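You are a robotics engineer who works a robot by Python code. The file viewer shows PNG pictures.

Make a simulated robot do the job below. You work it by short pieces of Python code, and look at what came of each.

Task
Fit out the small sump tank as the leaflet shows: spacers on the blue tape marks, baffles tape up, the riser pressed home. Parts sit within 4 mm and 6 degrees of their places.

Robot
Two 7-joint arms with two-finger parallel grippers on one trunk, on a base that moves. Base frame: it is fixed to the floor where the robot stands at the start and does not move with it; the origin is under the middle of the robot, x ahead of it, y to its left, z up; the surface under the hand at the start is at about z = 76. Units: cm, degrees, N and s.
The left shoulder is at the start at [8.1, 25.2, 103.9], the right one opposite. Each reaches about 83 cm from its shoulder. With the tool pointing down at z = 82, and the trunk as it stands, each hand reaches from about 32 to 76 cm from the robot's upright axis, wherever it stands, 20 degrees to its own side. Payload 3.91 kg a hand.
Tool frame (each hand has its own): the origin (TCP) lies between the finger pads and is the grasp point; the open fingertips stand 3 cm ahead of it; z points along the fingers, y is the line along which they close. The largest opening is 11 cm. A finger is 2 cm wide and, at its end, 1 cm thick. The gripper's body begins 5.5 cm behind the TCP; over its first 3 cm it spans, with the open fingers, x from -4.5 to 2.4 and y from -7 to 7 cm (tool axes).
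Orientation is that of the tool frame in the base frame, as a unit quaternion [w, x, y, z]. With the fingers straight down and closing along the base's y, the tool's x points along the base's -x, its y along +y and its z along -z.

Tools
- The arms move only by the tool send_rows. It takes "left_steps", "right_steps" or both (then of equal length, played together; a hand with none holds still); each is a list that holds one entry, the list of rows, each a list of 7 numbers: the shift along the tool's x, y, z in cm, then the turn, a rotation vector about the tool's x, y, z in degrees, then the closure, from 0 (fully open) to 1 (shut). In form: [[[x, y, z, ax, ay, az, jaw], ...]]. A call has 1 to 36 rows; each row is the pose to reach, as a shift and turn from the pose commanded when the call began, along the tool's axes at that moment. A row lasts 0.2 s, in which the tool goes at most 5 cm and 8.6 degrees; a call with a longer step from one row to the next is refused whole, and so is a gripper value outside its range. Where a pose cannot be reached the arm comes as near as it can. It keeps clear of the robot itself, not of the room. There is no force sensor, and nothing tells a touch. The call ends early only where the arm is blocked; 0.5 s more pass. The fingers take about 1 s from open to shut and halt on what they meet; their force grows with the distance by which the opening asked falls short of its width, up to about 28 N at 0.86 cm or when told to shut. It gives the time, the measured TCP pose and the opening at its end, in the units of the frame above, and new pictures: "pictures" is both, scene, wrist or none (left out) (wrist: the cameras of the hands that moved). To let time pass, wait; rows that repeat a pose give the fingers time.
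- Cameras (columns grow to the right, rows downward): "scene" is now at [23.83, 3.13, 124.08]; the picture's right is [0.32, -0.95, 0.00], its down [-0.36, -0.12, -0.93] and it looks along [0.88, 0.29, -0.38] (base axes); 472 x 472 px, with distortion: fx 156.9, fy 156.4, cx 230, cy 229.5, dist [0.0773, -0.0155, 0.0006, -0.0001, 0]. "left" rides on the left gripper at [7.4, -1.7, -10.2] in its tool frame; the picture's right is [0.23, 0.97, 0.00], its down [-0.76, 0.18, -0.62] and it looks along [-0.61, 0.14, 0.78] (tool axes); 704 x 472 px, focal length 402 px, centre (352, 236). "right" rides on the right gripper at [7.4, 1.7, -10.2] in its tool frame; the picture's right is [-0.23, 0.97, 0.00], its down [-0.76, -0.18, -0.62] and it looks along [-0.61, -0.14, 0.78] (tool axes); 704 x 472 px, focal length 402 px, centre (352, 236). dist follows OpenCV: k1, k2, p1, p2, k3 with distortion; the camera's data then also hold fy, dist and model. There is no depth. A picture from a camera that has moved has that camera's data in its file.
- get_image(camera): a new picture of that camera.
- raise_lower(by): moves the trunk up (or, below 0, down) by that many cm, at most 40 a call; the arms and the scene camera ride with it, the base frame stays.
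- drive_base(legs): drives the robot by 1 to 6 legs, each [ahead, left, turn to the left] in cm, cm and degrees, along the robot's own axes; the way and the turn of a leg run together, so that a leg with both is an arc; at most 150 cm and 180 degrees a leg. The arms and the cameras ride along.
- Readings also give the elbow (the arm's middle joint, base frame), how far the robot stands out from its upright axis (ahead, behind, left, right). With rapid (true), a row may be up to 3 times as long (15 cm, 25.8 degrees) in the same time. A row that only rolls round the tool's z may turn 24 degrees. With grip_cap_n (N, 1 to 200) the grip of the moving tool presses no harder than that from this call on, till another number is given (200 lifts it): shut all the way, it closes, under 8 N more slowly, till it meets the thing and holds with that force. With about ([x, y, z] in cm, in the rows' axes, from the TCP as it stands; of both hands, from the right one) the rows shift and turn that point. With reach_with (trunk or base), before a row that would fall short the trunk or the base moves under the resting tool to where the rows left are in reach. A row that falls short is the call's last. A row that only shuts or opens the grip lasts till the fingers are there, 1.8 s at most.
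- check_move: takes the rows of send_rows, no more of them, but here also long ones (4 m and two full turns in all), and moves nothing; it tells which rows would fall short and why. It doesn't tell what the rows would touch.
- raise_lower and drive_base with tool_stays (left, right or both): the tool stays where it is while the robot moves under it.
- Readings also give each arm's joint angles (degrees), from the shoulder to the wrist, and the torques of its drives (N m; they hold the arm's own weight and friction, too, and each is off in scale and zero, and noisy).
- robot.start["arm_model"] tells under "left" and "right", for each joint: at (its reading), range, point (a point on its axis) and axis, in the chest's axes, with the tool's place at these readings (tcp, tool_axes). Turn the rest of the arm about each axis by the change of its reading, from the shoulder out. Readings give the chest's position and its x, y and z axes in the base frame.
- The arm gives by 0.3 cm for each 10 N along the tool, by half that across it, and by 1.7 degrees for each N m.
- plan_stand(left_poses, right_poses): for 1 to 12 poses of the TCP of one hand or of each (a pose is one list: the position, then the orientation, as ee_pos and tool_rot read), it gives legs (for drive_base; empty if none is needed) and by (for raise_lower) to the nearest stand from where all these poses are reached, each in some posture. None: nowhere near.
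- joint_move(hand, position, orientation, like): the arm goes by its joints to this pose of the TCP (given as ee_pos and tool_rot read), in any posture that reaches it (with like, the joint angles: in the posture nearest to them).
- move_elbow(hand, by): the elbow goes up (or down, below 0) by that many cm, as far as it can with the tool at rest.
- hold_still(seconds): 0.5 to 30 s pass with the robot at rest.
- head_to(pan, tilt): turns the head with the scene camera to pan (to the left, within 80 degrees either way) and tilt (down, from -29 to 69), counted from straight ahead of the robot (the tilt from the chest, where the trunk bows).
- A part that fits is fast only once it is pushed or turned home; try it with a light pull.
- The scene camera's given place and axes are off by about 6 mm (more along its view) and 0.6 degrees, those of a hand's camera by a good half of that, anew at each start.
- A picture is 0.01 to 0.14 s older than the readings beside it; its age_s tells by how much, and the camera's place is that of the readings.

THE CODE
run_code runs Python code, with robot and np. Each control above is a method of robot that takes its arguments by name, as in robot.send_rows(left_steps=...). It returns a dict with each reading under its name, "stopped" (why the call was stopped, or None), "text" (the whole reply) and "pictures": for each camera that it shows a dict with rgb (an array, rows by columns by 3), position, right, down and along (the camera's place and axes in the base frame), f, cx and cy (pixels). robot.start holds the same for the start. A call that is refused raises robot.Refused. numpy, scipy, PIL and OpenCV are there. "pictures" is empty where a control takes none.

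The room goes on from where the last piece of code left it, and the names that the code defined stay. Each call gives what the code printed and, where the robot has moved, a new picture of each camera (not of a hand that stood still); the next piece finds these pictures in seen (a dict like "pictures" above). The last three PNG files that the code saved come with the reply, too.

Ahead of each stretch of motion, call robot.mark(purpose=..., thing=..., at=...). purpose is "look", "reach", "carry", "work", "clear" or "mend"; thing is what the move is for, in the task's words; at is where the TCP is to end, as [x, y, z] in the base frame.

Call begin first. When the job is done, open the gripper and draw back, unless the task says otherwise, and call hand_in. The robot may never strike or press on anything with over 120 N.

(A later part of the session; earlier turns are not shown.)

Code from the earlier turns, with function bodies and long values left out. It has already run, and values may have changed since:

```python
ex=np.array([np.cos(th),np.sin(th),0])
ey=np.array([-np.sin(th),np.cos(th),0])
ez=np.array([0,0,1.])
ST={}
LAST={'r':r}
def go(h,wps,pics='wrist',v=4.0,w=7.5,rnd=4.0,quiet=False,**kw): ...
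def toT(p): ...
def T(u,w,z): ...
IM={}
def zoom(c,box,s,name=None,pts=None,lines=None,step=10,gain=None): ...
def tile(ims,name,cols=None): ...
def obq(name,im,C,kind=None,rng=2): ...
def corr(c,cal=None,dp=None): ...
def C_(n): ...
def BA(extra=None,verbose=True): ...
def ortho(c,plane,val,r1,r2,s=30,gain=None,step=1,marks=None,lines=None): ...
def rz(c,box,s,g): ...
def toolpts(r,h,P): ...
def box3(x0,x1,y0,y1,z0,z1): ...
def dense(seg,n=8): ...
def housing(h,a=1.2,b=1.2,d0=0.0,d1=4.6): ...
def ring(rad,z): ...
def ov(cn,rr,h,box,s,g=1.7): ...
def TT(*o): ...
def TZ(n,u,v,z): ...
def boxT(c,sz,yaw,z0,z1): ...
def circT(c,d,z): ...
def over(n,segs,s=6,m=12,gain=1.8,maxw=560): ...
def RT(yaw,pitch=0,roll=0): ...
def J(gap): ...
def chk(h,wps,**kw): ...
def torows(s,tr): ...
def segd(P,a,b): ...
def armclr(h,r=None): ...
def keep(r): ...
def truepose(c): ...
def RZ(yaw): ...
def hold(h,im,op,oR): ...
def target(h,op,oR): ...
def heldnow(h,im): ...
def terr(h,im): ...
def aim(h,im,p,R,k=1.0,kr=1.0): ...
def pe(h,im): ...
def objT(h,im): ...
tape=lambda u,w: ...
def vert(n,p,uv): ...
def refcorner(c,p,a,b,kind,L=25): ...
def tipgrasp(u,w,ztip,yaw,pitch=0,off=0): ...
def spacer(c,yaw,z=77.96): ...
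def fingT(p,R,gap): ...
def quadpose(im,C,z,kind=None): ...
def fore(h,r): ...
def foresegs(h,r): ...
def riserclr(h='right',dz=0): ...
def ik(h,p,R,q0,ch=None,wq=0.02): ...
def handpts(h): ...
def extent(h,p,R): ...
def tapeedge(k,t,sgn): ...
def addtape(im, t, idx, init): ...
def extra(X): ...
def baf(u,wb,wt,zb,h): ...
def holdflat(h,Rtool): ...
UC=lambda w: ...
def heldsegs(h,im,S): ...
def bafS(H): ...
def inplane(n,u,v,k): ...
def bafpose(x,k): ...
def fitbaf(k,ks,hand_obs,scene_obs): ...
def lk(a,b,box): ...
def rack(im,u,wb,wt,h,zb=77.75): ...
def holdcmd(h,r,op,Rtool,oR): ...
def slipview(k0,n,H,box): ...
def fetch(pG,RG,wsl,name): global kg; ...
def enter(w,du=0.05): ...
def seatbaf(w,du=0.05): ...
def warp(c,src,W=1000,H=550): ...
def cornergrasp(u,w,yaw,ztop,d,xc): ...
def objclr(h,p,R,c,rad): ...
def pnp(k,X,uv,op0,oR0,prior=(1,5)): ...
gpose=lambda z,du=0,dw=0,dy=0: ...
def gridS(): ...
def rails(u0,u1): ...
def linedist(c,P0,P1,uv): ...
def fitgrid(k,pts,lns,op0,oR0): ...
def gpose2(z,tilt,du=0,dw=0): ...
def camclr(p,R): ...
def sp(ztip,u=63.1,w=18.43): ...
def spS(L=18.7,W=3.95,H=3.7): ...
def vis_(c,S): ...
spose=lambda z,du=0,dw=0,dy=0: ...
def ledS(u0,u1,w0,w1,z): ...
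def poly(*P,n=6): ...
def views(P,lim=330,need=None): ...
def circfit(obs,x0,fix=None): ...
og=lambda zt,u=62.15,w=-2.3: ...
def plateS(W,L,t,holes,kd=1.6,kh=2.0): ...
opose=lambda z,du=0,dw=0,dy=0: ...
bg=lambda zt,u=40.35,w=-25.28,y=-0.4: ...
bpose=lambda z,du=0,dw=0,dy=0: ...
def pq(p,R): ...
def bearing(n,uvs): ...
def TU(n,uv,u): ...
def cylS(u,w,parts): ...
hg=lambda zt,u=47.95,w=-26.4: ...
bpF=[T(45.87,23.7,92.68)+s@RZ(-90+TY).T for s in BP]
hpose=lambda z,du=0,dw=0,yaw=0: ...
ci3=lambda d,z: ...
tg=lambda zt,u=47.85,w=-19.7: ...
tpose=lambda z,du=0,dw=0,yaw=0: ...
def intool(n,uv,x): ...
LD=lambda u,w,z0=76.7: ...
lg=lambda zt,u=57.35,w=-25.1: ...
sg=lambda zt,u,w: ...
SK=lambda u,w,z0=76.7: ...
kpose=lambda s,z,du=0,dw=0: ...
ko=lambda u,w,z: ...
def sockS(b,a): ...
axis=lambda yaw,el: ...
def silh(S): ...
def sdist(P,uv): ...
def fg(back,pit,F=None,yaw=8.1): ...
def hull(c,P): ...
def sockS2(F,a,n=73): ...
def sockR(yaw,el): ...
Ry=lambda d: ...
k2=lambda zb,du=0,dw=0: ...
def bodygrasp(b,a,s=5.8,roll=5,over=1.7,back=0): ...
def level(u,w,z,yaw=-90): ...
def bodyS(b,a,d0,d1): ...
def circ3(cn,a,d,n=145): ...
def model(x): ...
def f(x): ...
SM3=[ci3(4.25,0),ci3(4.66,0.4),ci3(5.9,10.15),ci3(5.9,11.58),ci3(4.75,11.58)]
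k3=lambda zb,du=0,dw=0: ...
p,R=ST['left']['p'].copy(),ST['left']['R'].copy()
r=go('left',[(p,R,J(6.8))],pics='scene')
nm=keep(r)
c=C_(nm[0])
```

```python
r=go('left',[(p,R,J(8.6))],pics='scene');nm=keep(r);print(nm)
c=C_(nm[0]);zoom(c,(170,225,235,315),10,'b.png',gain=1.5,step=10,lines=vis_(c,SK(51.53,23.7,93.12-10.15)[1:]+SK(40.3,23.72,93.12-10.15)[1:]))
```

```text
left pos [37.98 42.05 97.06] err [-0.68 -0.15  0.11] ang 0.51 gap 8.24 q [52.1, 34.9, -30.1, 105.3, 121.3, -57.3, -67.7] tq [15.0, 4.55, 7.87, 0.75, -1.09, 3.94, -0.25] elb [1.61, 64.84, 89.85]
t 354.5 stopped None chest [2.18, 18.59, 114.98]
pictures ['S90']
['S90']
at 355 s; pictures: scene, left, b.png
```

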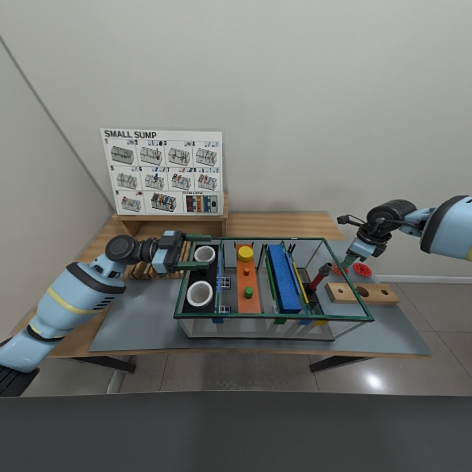

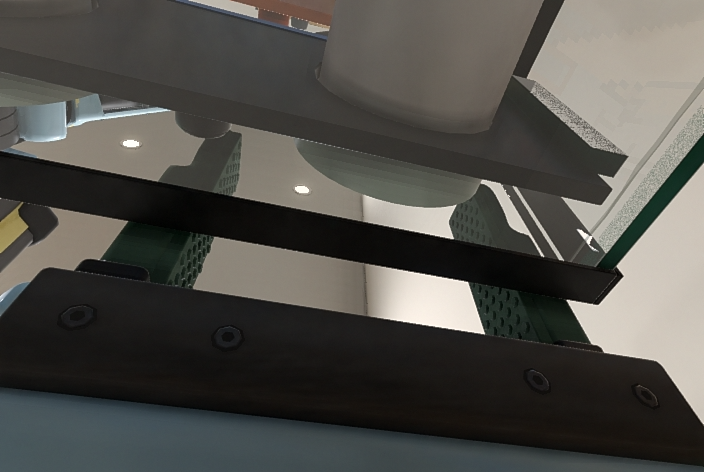

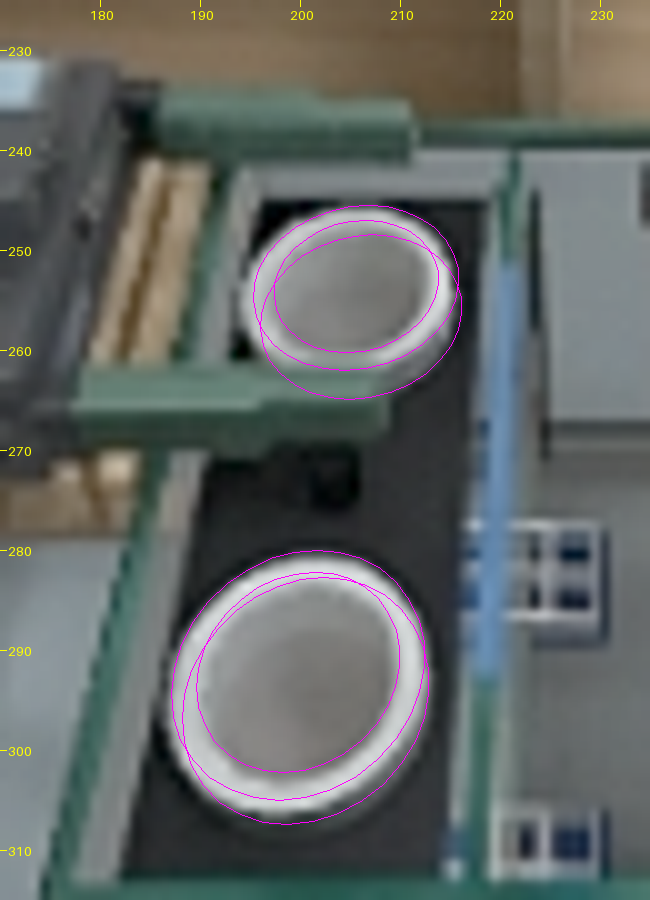

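```python
r=go('left',[(p,R,J(6.6))],pics=None)
wl=[(p+ez*3,R,None,1.5),(T(50.5,34,101),R,None,3),(T(47,44,101),RT(-75,80),None,3)]
r=go('left',wl,pics='both',rnd=1.5);nm=keep(r);print(nm,r['stands out']);armclr('left')
rimall=[poly(T(UC(-11.45)-10.5,-11.45,95.65),T(UC(27)-10.5,27.55,95.65),T(UC(27)+10.5,27.55,95.65),T(UC(-11.45)+10.5,-11.45,95.65),T(UC(-11.45)-10.5,-11.45,95.65),n=12)]
SKF=SK(51.53,23.7,93.12-10.15)[1:]+SK(40.3,23.72,93.12-10.15)[1:]
tile([zoom(C_(n),(165,228,385,330),6,gain=1.3,step=20,lines=vis_(C_(n),rimall+SKF)) for n in ('S73',nm[0])],'a.png',cols=1)
```

```text
left pos [38.82 42.27 96.88] err [ 0.16  0.07 -0.07] ang 0.19 gap 6.58 q [53.0, 34.4, -30.1, 104.0, 121.4, -57.9, -68.5] tq [12.04, 3.68, 5.03, 5.47, 0.88, 0.38, -0.16] elb [2.15, 64.46, 90.02]
t 355.4 stopped None chest [2.46, 18.52, 114.94]
left pos [ 27.72  58.19 100.92] err [ 0.12  0.03 -0.08] ang 0.27 gap 6.58 q [25.0, 63.1, 1.9, 116.4, 135.1, -56.3, -68.3] tq [7.33, 9.53, 6.31, 3.2, 1.11, 0.35, -0.18] elb [-13.9, 71.43, 99.37]
t 357.9 stopped None chest [2.39, 18.53, 114.98]
pictures ['S91', 'L74']
['S91', 'L74'] [61.6, 28.9, 62.7, 59.6]
 arm: elbow [13. 71. 99.] wrist [ 42.  62. 104.] forearm axis to rim 35.0 TCP [ 47.12  43.98 100.92]
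at 358 s; pictures: scene, left, a.png
```

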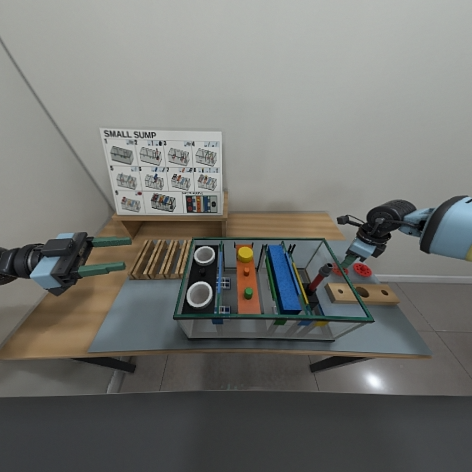

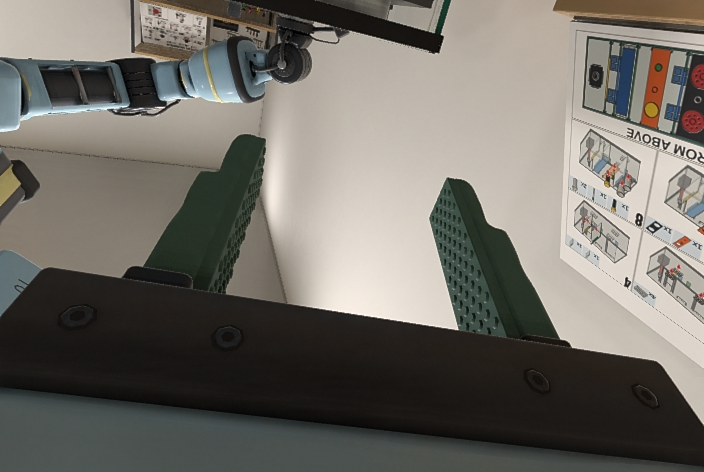

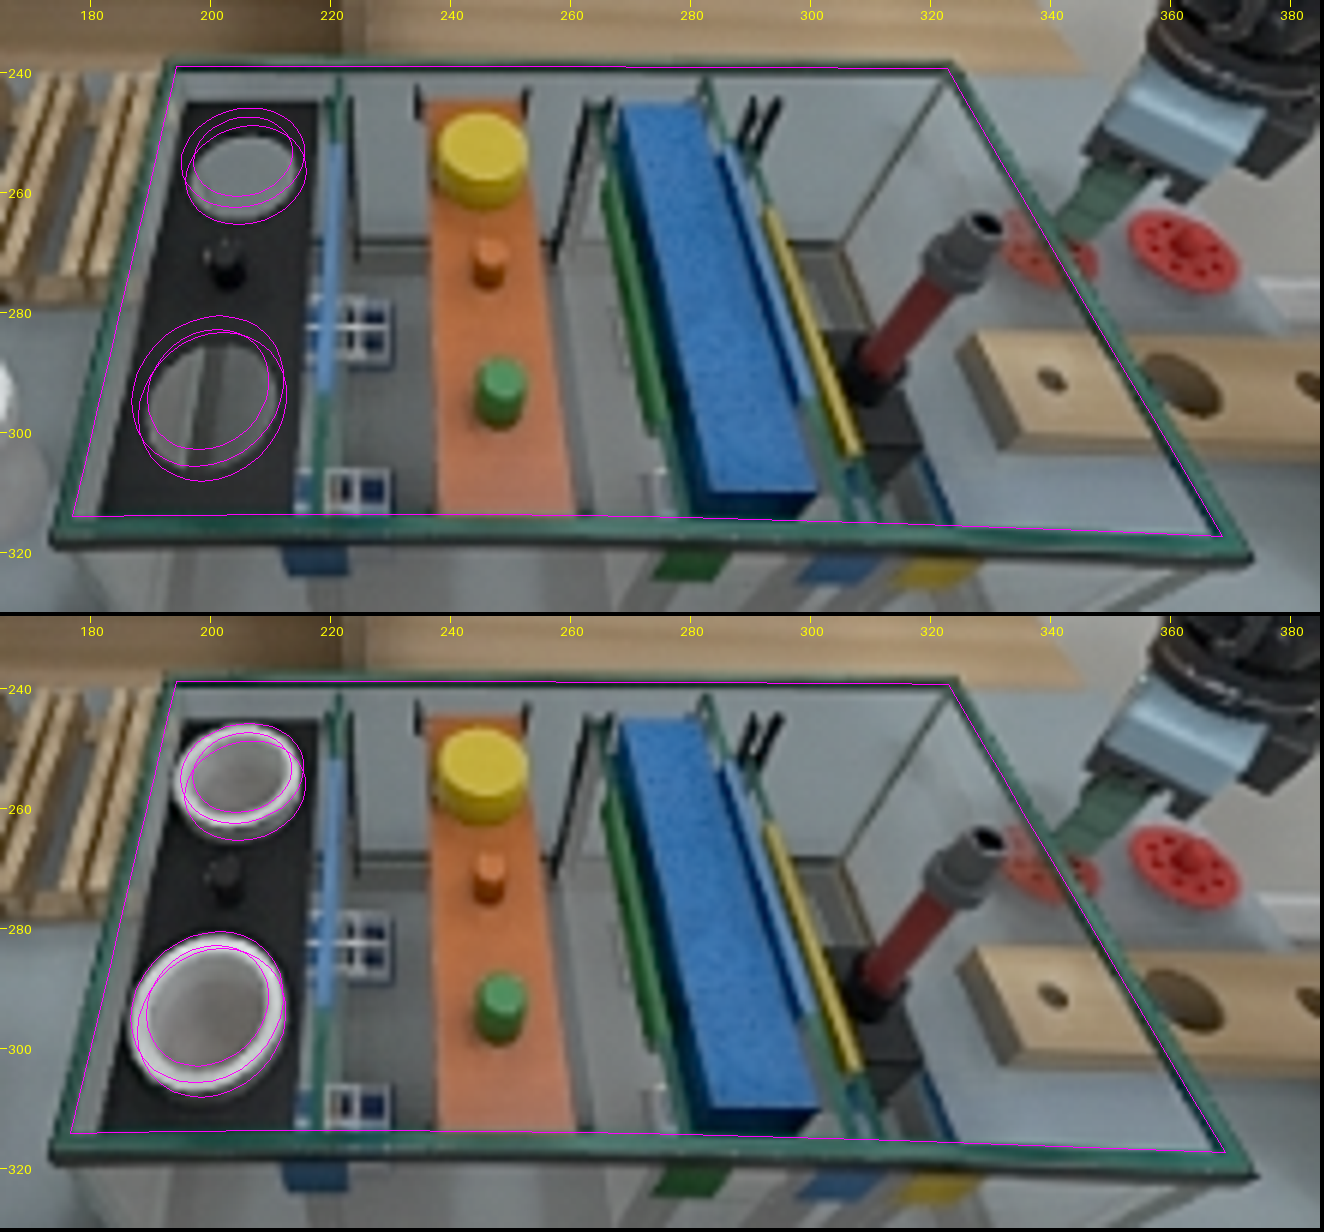

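```python
n1=keep(robot.get_image(camera='right'));RL=n1[0]
tile([zoom(C_(RL),(290,35,440,185),5.5,step=10),zoom(C_(RL),(450,130,570,250),6,step=10)],'a.png')
p,R=truepose(IM[RL]);offR=toT(p)-toT(ST['right']['p']);print('offset',offR)
```

```text
pictures ['R78']
offset [ 0.09 -0.05 -0.12]
at 358 s; pictures: a.png
```

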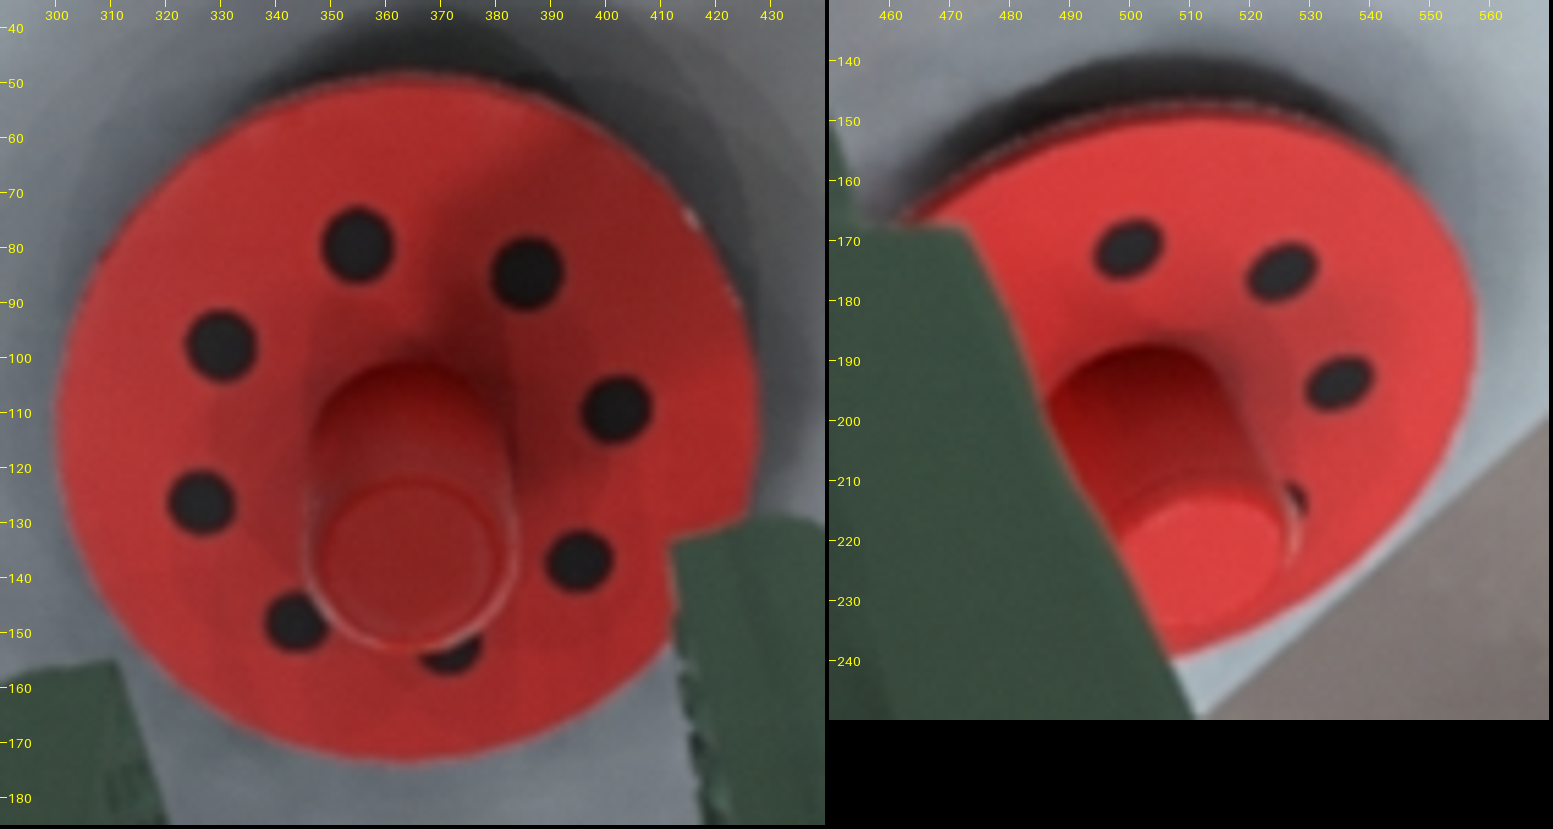

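```python
x1=circfit({'R78':[(300,113),(364,49),(428,110),(362,173.5)]},(57.35,-25.1,5.5,77.8),fix=77.8)
x2=circfit({'R78':[(511,149.5),(557.7,185),(540,222),(508,239.5)]},(57.35,-33.3,5.5,77.8),fix=77.8)
print(TZ('R78',364.5,136,79.8))
p,R=truepose(IM['R78']);print(toT(p))
c=C_('R78')
S=[circT(x1[:2],x1[2],77.8),circT(x1[:2],1.6,79.8),circT(x2[:2],x1[2],77.8),circT(x2[:2],1.6,79.8)]
zoom(c,(200,0,650,330),3,'a.png',lines=vis_(c,S),step=50)
import glob;print(glob.glob('*.png'))
```

```text
circle [ 57.55 -25.07   5.62  77.8 ] rms 0.003
circle [ 57.55 -33.26   5.57  77.8 ] rms 0.005
[ 57.58 -25.04  79.8 ]
[ 57.44 -25.15  85.18]
['a.png', 'c.png', 'b.png']
at 358 s; pictures: a.png
```

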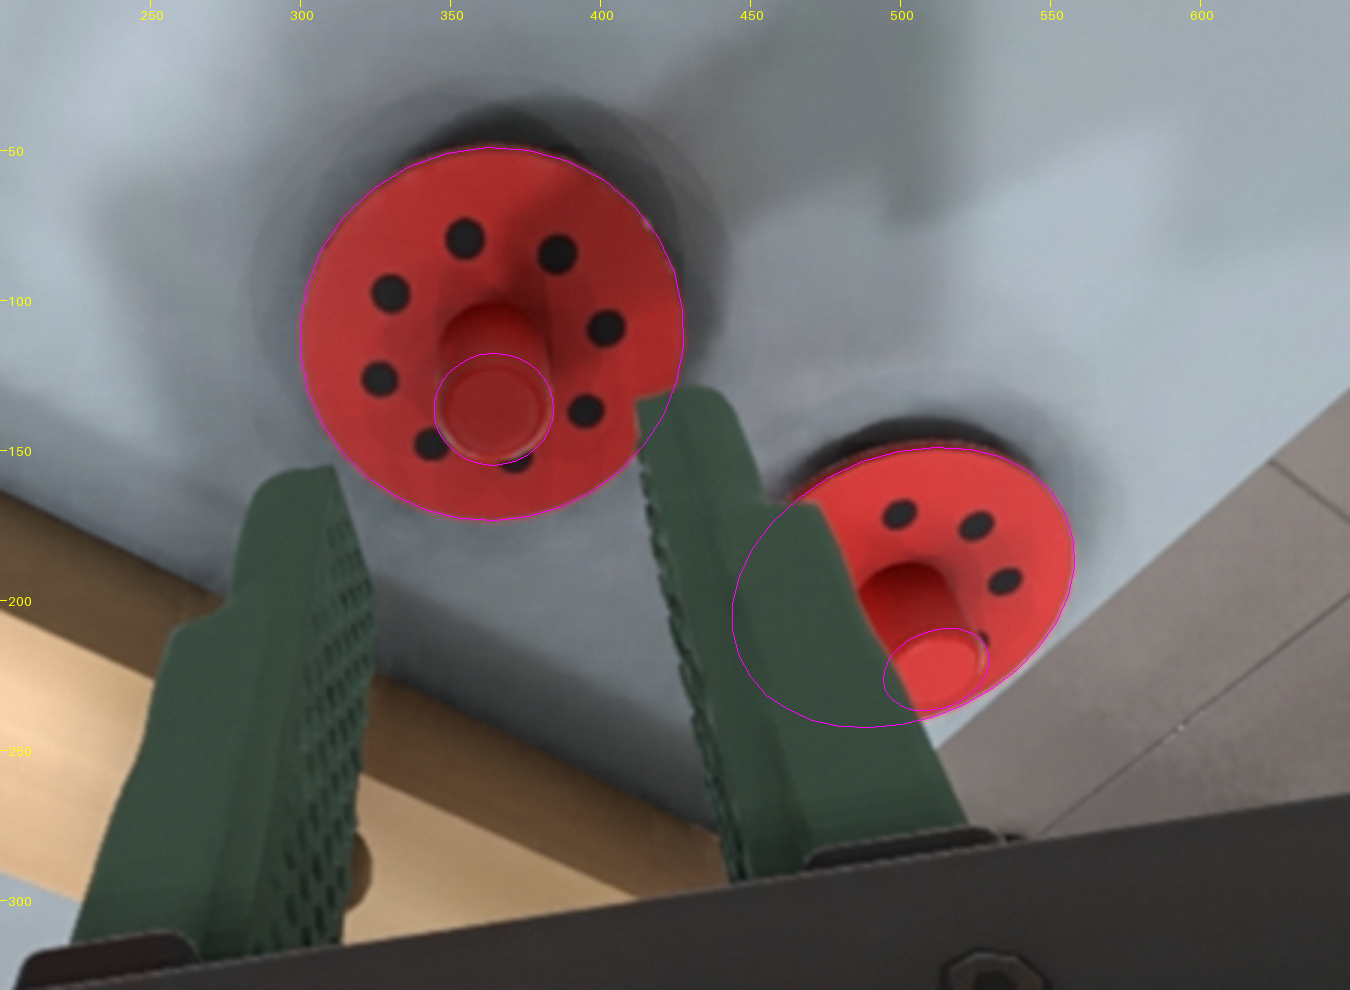

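```python
L1=(57.46,-25.02);L2=(57.46,-33.21)
chk('right',[(*tipgrasp(*L1,78.2,-135),J(3.4)),(*tipgrasp(*L1,90,-135),None),(*tipgrasp(55,-17,103,-135),None),(*tipgrasp(51.5,15,102,-135),None),(*tipgrasp(51.53,23.8,101,-135),None),(*tipgrasp(51.53,23.8,95.3,-135),None)])
robot.mark(purpose='reach',thing='red lid',at=[float(x) for x in tipgrasp(*L1,78.25,-135)[0]])
r=go('right',[(*tipgrasp(*L1,78.25,-135),J(3.0),1.5)],pics=None)
r=robot.send_rows(right_steps=[[[0,0,0,0,0,0,J(0.6)]]],pictures='wrist');ST['right']['j']=J(0.6);LAST['r']=r;print(r['text']);n=keep(r)
```

```text
right 20 every row is in reach
right pos [62.49 -2.22 81.17] err [-0.14 -0.   -0.08] ang 0.26 gap 2.98 q [118.8, 56.9, -118.4, 85.3, -86.1, 64.0, -17.6] tq [16.03, 1.34, 7.52, 0.24, -0.16, -0.06, -0.05] elb [42.3, -21.25, 113.33]
t 359.2 stopped None chest [2.38, 18.54, 114.98]
time: 359.7
left_ee_pos: [27.59, 58.32, 100.89]
left_tool_rot: [0.575, 0.344, 0.683, -0.291]
left_finger_gap: 6.58
left_joint angles: [25.0, 63.0, 1.9, 116.3, 135.1, -56.5, -68.4]
left_joint torques: [7.56, 9.88, 6.35, 3.64, 1.03, 0.42, -0.15]
left_elbow: [-13.72, 71.37, 98.74]
right_ee_pos: [62.49, -2.23, 81.16]
right_tool_rot: [-0.001, 0.836, 0.548, -0.002]
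right_finger_gap: 1.48
right_joint angles: [118.8, 56.9, -118.5, 85.3, -86.1, 63.9, -17.6]
right_joint torques: [16.04, 1.08, 7.53, -0.03, -0.01, 0.0, -0.03]
right_elbow: [42.3, -21.25, 113.33]
right joints allow a turn about the tool's z of: [190.0, -150.0]
trunk travel left (down, up): [-40.4, 11.1]
robot x, y, heading: [-1.56, 16.55, 21.6]
stands out: [61.7, 28.9, 62.6, 59.0]
chest position: [2.38, 18.54, 114.98]
chest axes: [[0.8321, 0.3324, -0.444], [-0.3709, 0.9287, 0.0], [0.4123, 0.1647, 0.896]]
head pan, tilt: [0.0, 45.1]
pictures ['R79']
at 360 s; pictures: scene, right
```

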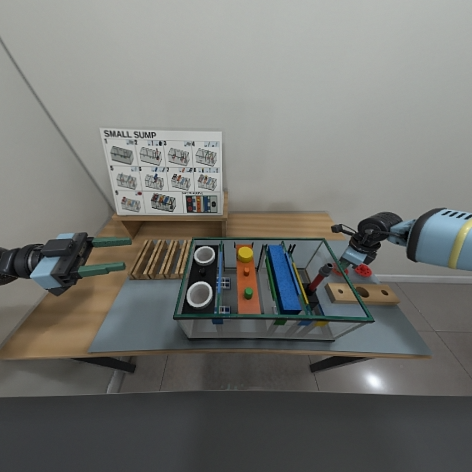

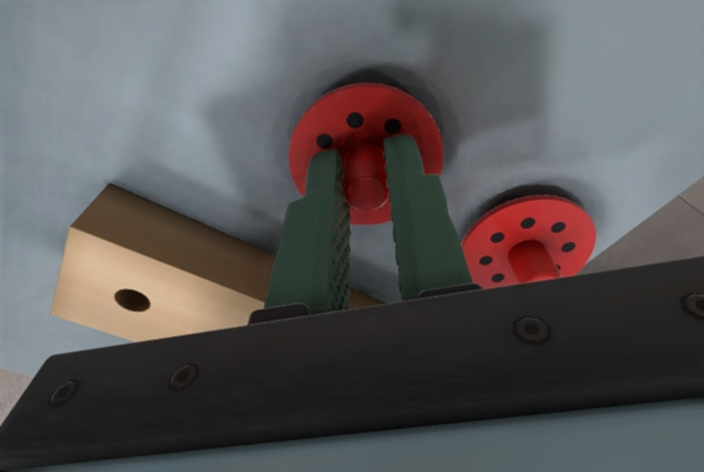

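```python
def redmask(a):
    a=a.astype(float);return (a[...,0]>1.7*a[...,1])&(a[...,0]>1.7*a[...,2])&(a[...,0]>70)
c=C_('R79');p,R=truepose(IM['R79']);print(toT(p))
x1=circfit({'R79':[(289,156),(305,108),(362,84),(420,103),(443.5,150),(366,224)]},(57.35,-25.1,5.5,77.8),fix=77.8)
S=[circT(x1[:2],x1[2],77.8),circT(x1[:2],1.6,79.8),circT(x1[:2],1.6,77.8)]
zoom(c,(250,40,500,270),5,'a.png',lines=vis_(c,S),step=20)
```

```text
[ 57.37 -24.96  81.04]
circle [ 57.47 -24.86   5.56  77.8 ] rms 0.027
at 360 s; pictures: a.png
```

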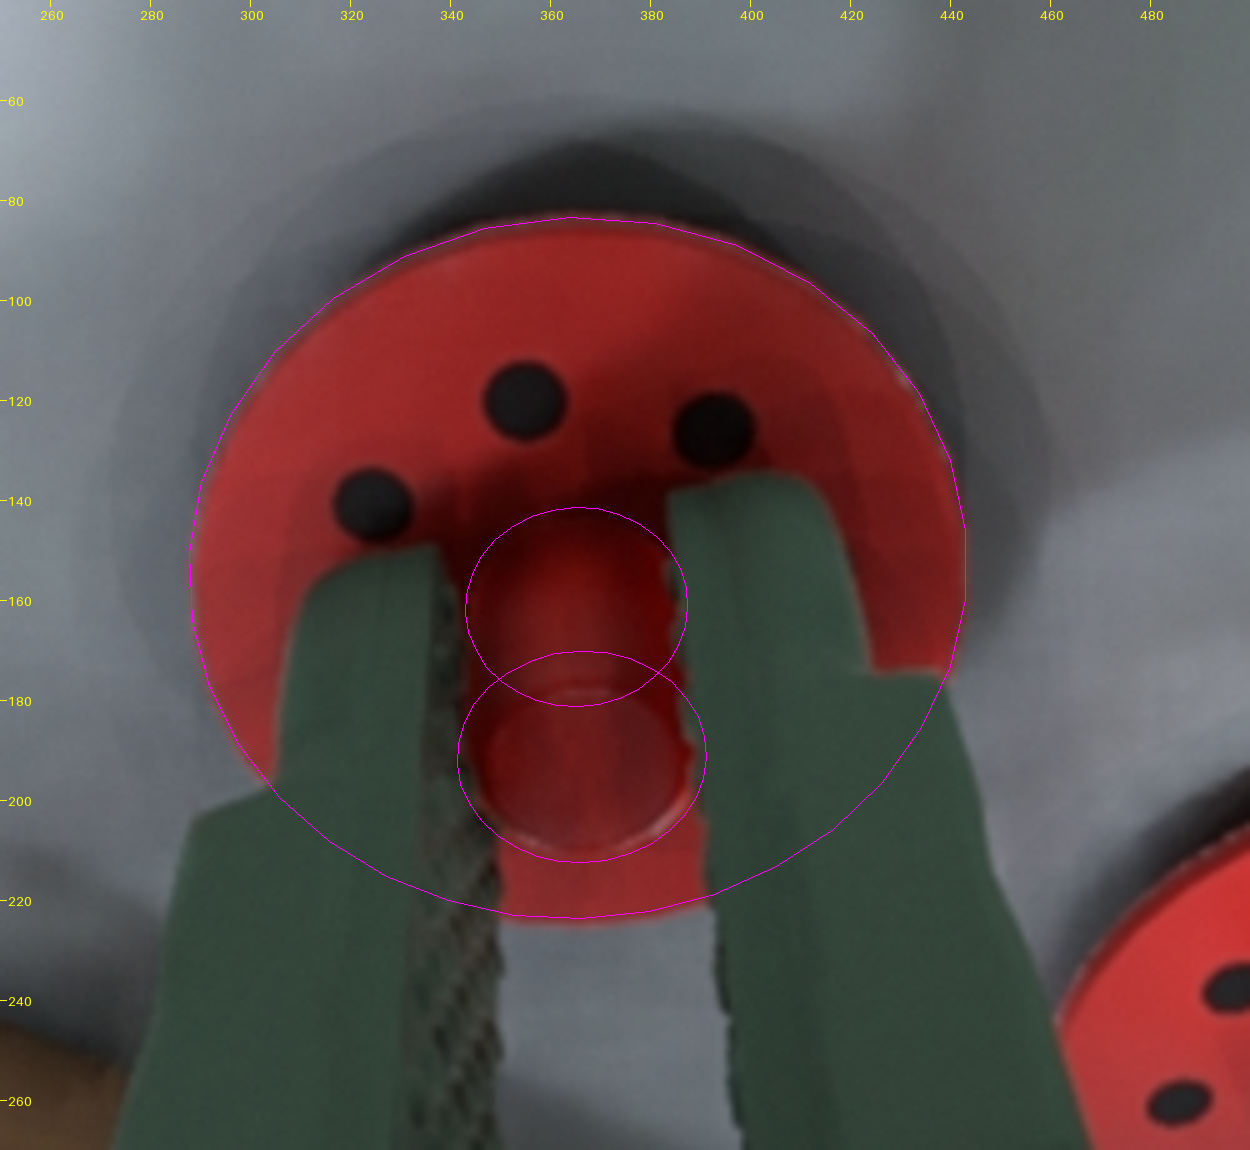

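```python
hold('right','R79',T(x1[0],x1[1],77.8),RZ(0))
SF=(51.53,23.8);SN=(40.3,23.72)
pf,Rf=target('right',T(*SF,97.9),RZ(0));print(toT(pf))
robot.mark(purpose='carry',thing='red lid',at=[float(x) for x in pf-np.array([0,0,3.0])])
R0=ST['right']['R']
r=go('right',[(T(*L1,84),R0,None,2.0),(T(57.2,-24,102.5),R0,None,3.8),(T(55,-12,104.2),R0,None,4.0),(T(51.6,20,103.5),R0,None,4.0),(pf,R0,None,2.0)],pics='both',rnd=6)
n=keep(r);armclr('right')
```

```text
in hand [0.14 0.   3.24]
[ 51.43  23.7  101.14]
right pos [ 39.18  40.93 101.2 ] err [0.01 0.03 0.06] ang 0.26 gap 1.48 q [135.8, -0.5, -104.2, 82.0, -68.1, 79.4, 33.2] tq [17.59, 3.89, 7.58, -1.98, -0.15, -0.09, -0.03] elb [41.56, 10.63, 124.42]
t 364.1 stopped None chest [2.38, 18.63, 115.07]
pictures ['S92', 'R80']
 arm: elbow [ 43.  -5. 125.] wrist [ 51.  24. 120.] forearm axis to rim 24.7 TCP [ 51.45  23.72 101.2 ]
at 364 s; pictures: scene, right
```

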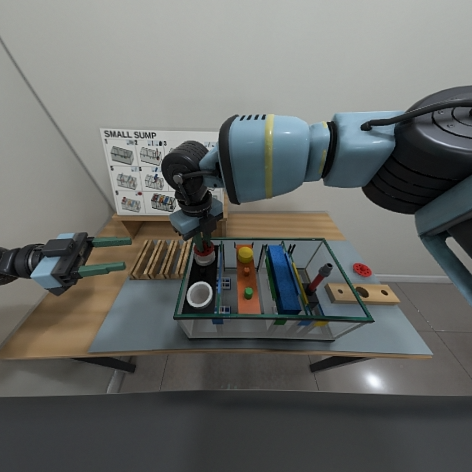

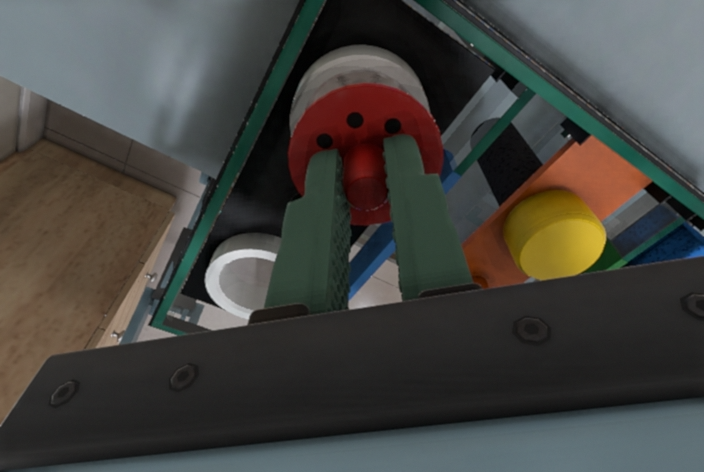

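```python
c=C_('R80');objT('right','R80')
op,oR=heldnow('right','R80');o=toT(op)
S=[circT(SF,5.9,94.55),circT(SF,4.6,94.55),circT(SF,5.9,93.12),circT(SN,5.9,94.55),circT(SN,4.6,94.55),circT(SN,5.9,93.12)]
L=vis_(c,S)+[(l,(0,255,255)) for l in vis_(c,[circT(o[:2],5.56,o[2])])]
zoom(c,(270,25,470,235),6,'a.png',lines=L,step=20,gain=1.4)
zoom(c,(270,25,470,235),6,'b.png',step=20,gain=1.4)
zoom(c,(190,215,310,335),8,'c.png',lines=L,step=20)
```

```text
held at [51.39 23.91 97.7 ] rot [-0.01 -0.1   0.06]
at 364 s; pictures: a.png, b.png, c.png
```

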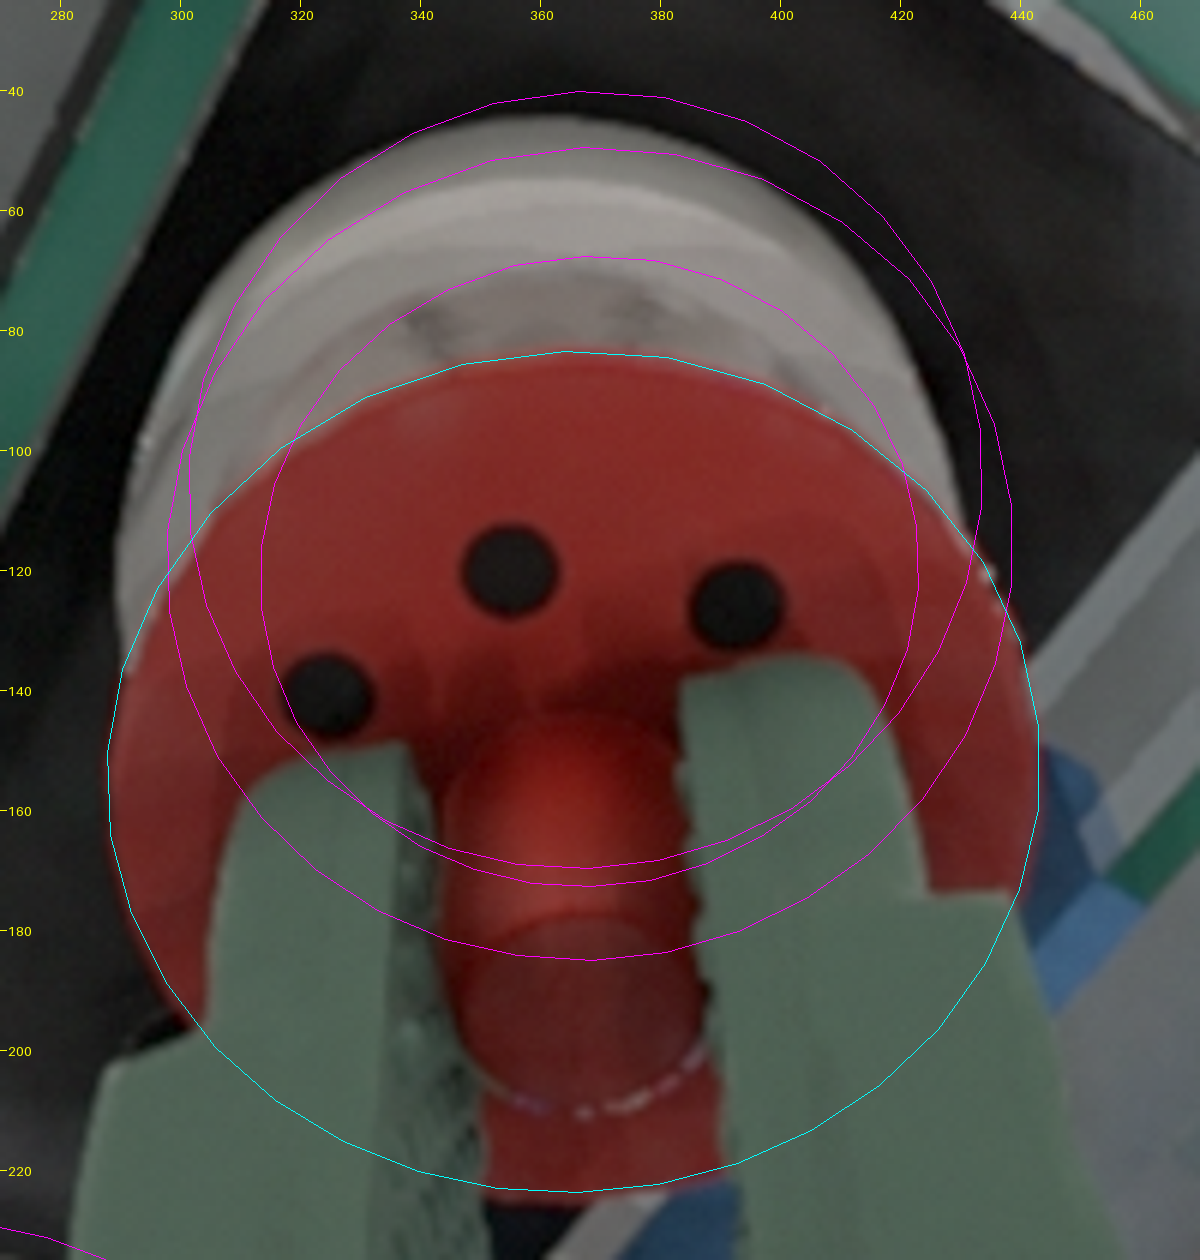

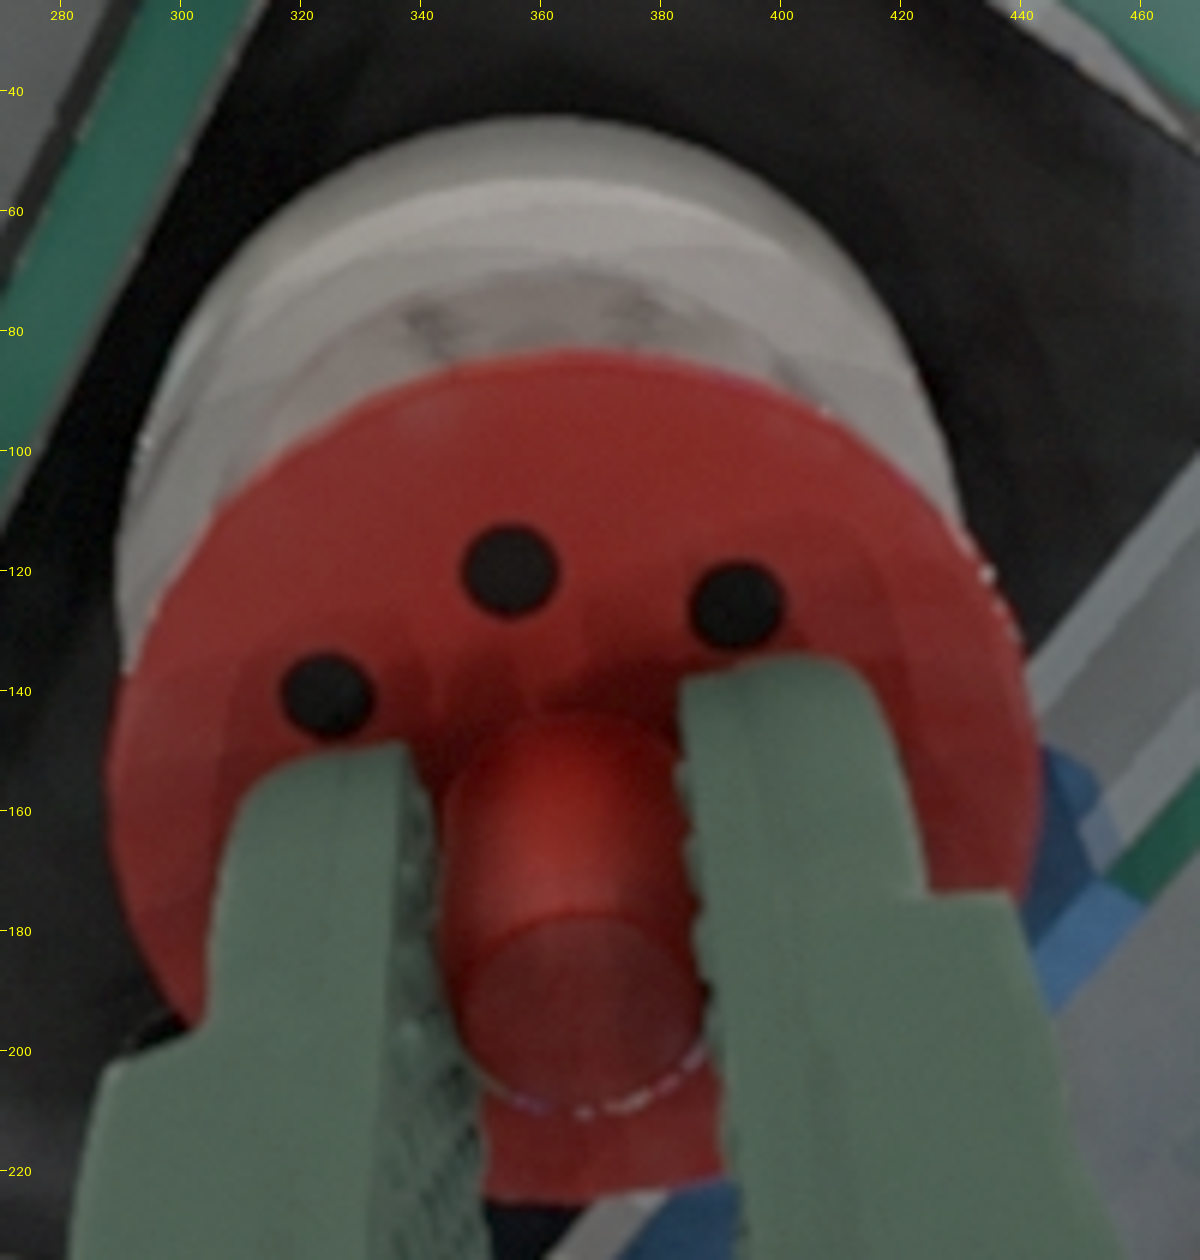

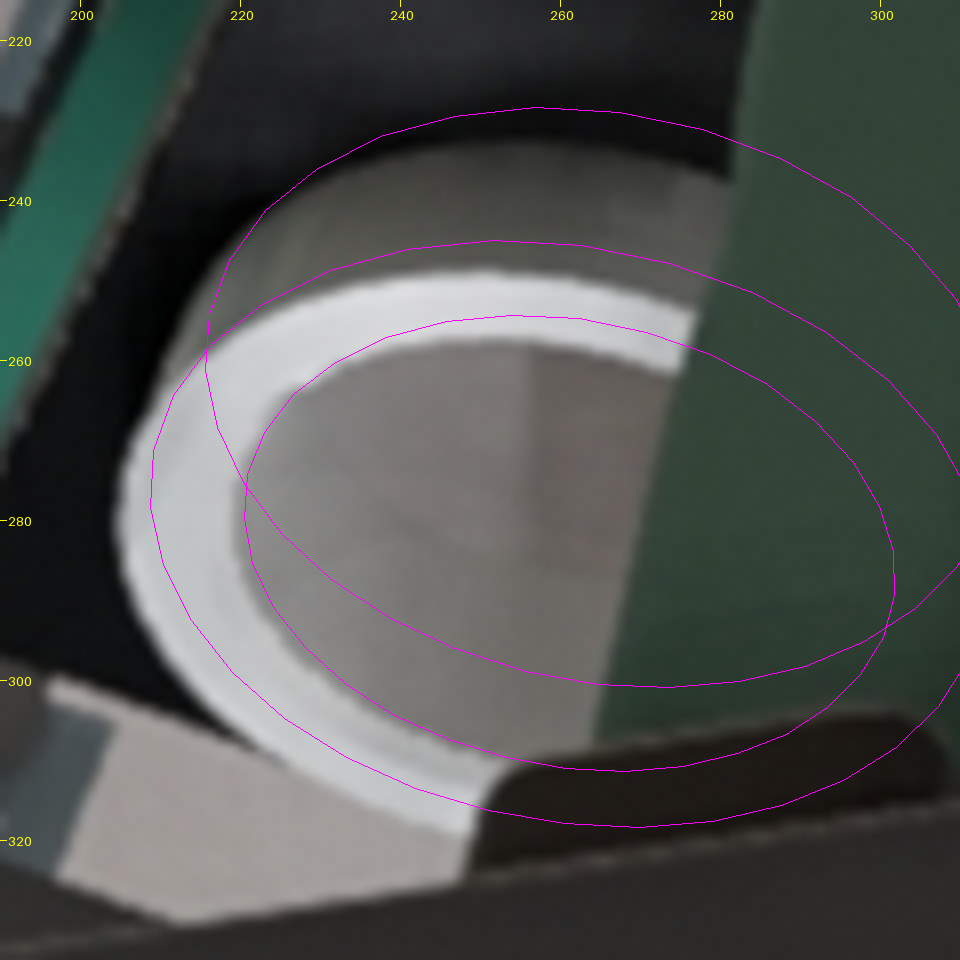

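```python
P=lambda x,y:(270+x/6,25+y/6)
far=[P(115,560),P(126,470),P(180,360),P(260,270),P(400,200),P(540,177),P(680,200),P(790,258),P(920,395),P(962,515),P(124,655)]
a=circfit({'R80':far},(51.5,23.8,5.9,94.55),fix=94.55)
farb=[P(540,115),P(400,138),P(270,230),P(700,145),P(800,215),P(865,295)]
b=circfit({'R80':farb},(51.5,23.8,5.9,93.12),fix=93.12)
Q=lambda x,y:(190+x/8,215+y/8)
near=[Q(115,520),Q(135,430),Q(200,355),Q(320,295),Q(480,270),Q(690,312),Q(150,630),Q(290,765),Q(465,835)]
d=circfit({'R80':near},(40.3,23.8,5.9,94.55),fix=94.55)
neari=[Q(235,520),Q(270,410),Q(380,355),Q(500,340),Q(680,373),Q(290,650),Q(400,720),Q(490,760)]
e=circfit({'R80':neari},(40.3,23.8,4.5,94.55),fix=94.55)
S=[circT(a[:2],a[2],94.55),circT(a[:2],4.5,94.55),circT(a[:2],a[2],93.12)]
zoom(c,(270,25,470,235),6,'a.png',lines=vis_(c,S),step=20,gain=1.4)
print(o)
# rim check
zoom(c,(0,0,704,472),2,'b.png',lines=vis_(c,rimall)+vis_(c,bpF),step=50,gain=1.3)
```

```text
circle [51.17 24.    5.97 94.55] rms 0.020
circle [51.4  24.11  5.53 93.12] rms 0.009
circle [39.92 23.82  5.91 94.55] rms 0.011
circle [40.13 23.85  4.38 94.55] rms 0.034
[51.39 23.91 97.7 ]
at 364 s; pictures: a.png, b.png
```

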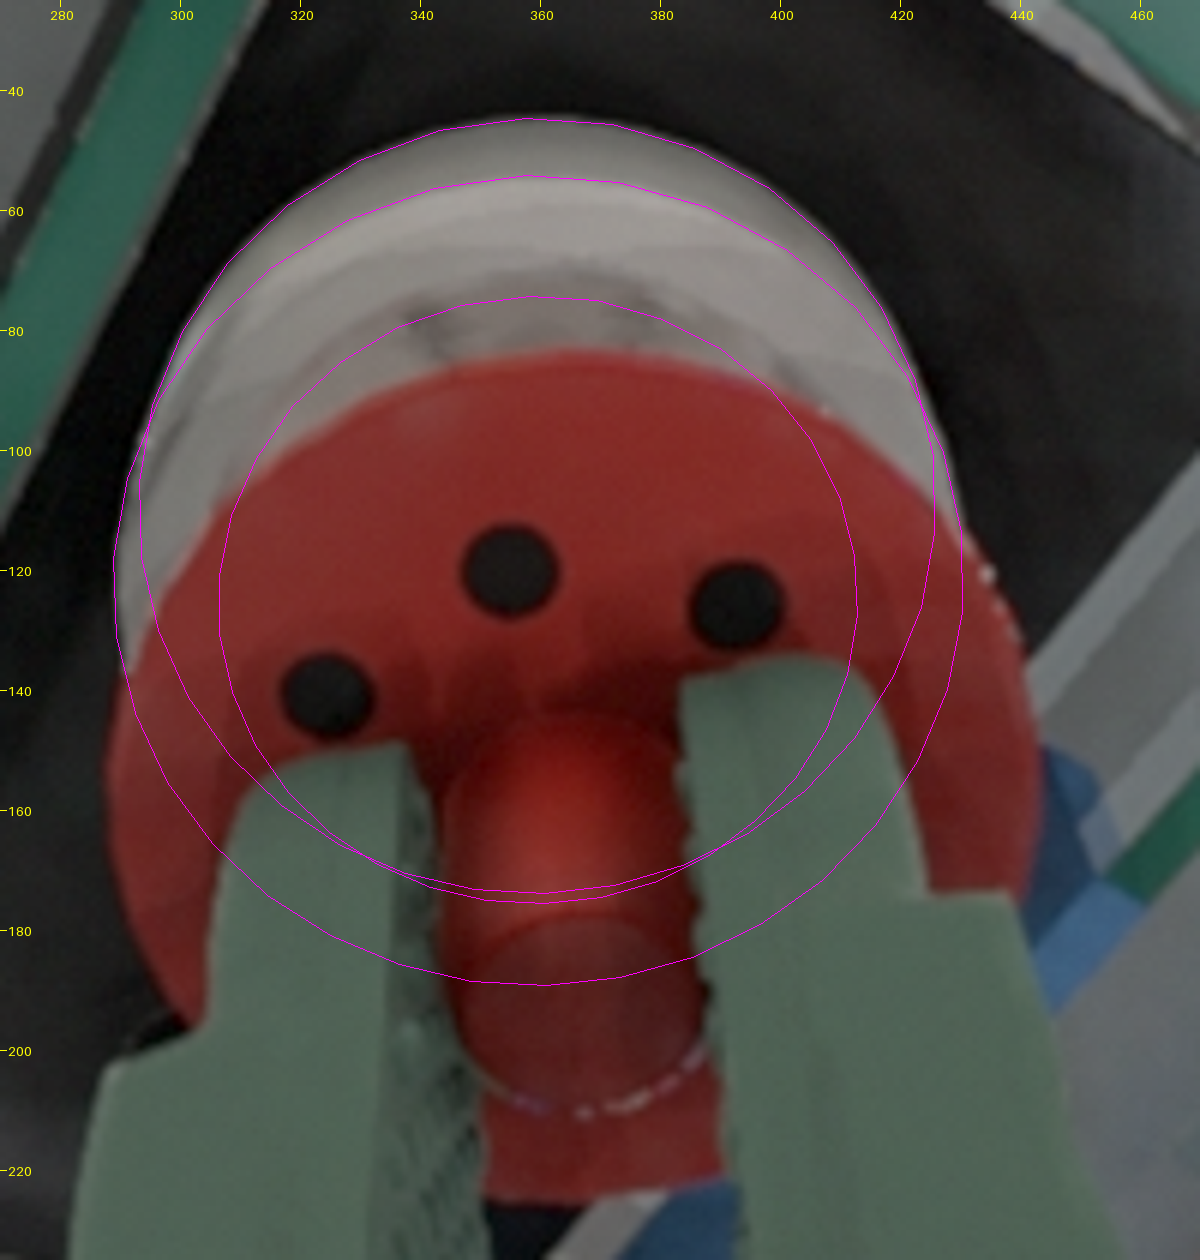

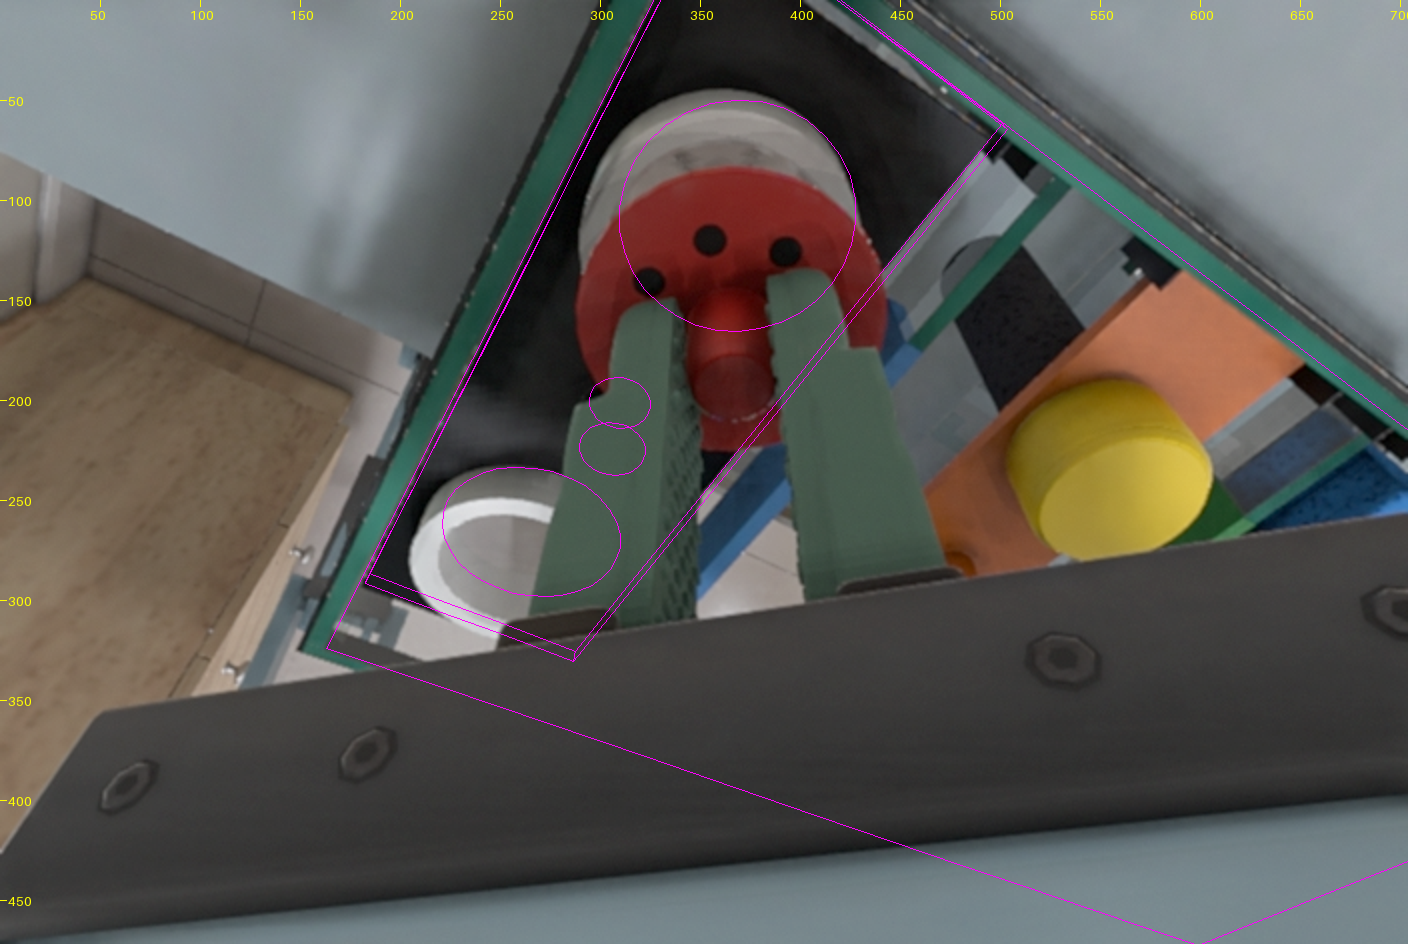

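```python
p0=ST['right']['p'].copy();d=-0.22*ex+0.09*ey
r=go('right',[(p0+d-1.2*ez,None,None,1.0),(p0+d-2.35*ez,None,None,0.6)],pics='wrist',rnd=0.5)
n=keep(r)[0];objT('right',n);c=C_(n);op,oR=heldnow('right',n);o=toT(op)
zoom(c,(270,45,470,235),6,'a.png',lines=[(l,(0,255,255)) for l in vis_(c,[circT(o[:2],5.56,o[2])])]+vis_(c,[circT(o[:2],5.95,94.55),circT(o[:2],5.95,93.12)]),step=20,gain=1.4)
```

```text
right pos [38.89 40.91 98.78] err [-0.04  0.01 -0.01] ang 0.27 gap 1.48 q [133.9, -0.8, -105.6, 82.8, -70.0, 77.3, 34.2] tq [17.83, 3.41, 7.9, -1.53, -0.09, -0.03, -0.05] elb [41.87, 10.51, 123.32]
t 365.3 stopped None chest [2.4, 18.61, 115.07]
pictures ['R81']
held at [51.3  23.98 95.35] rot [ 0.06 -0.06 -0.05]
at 365 s; pictures: scene, right, a.png
```

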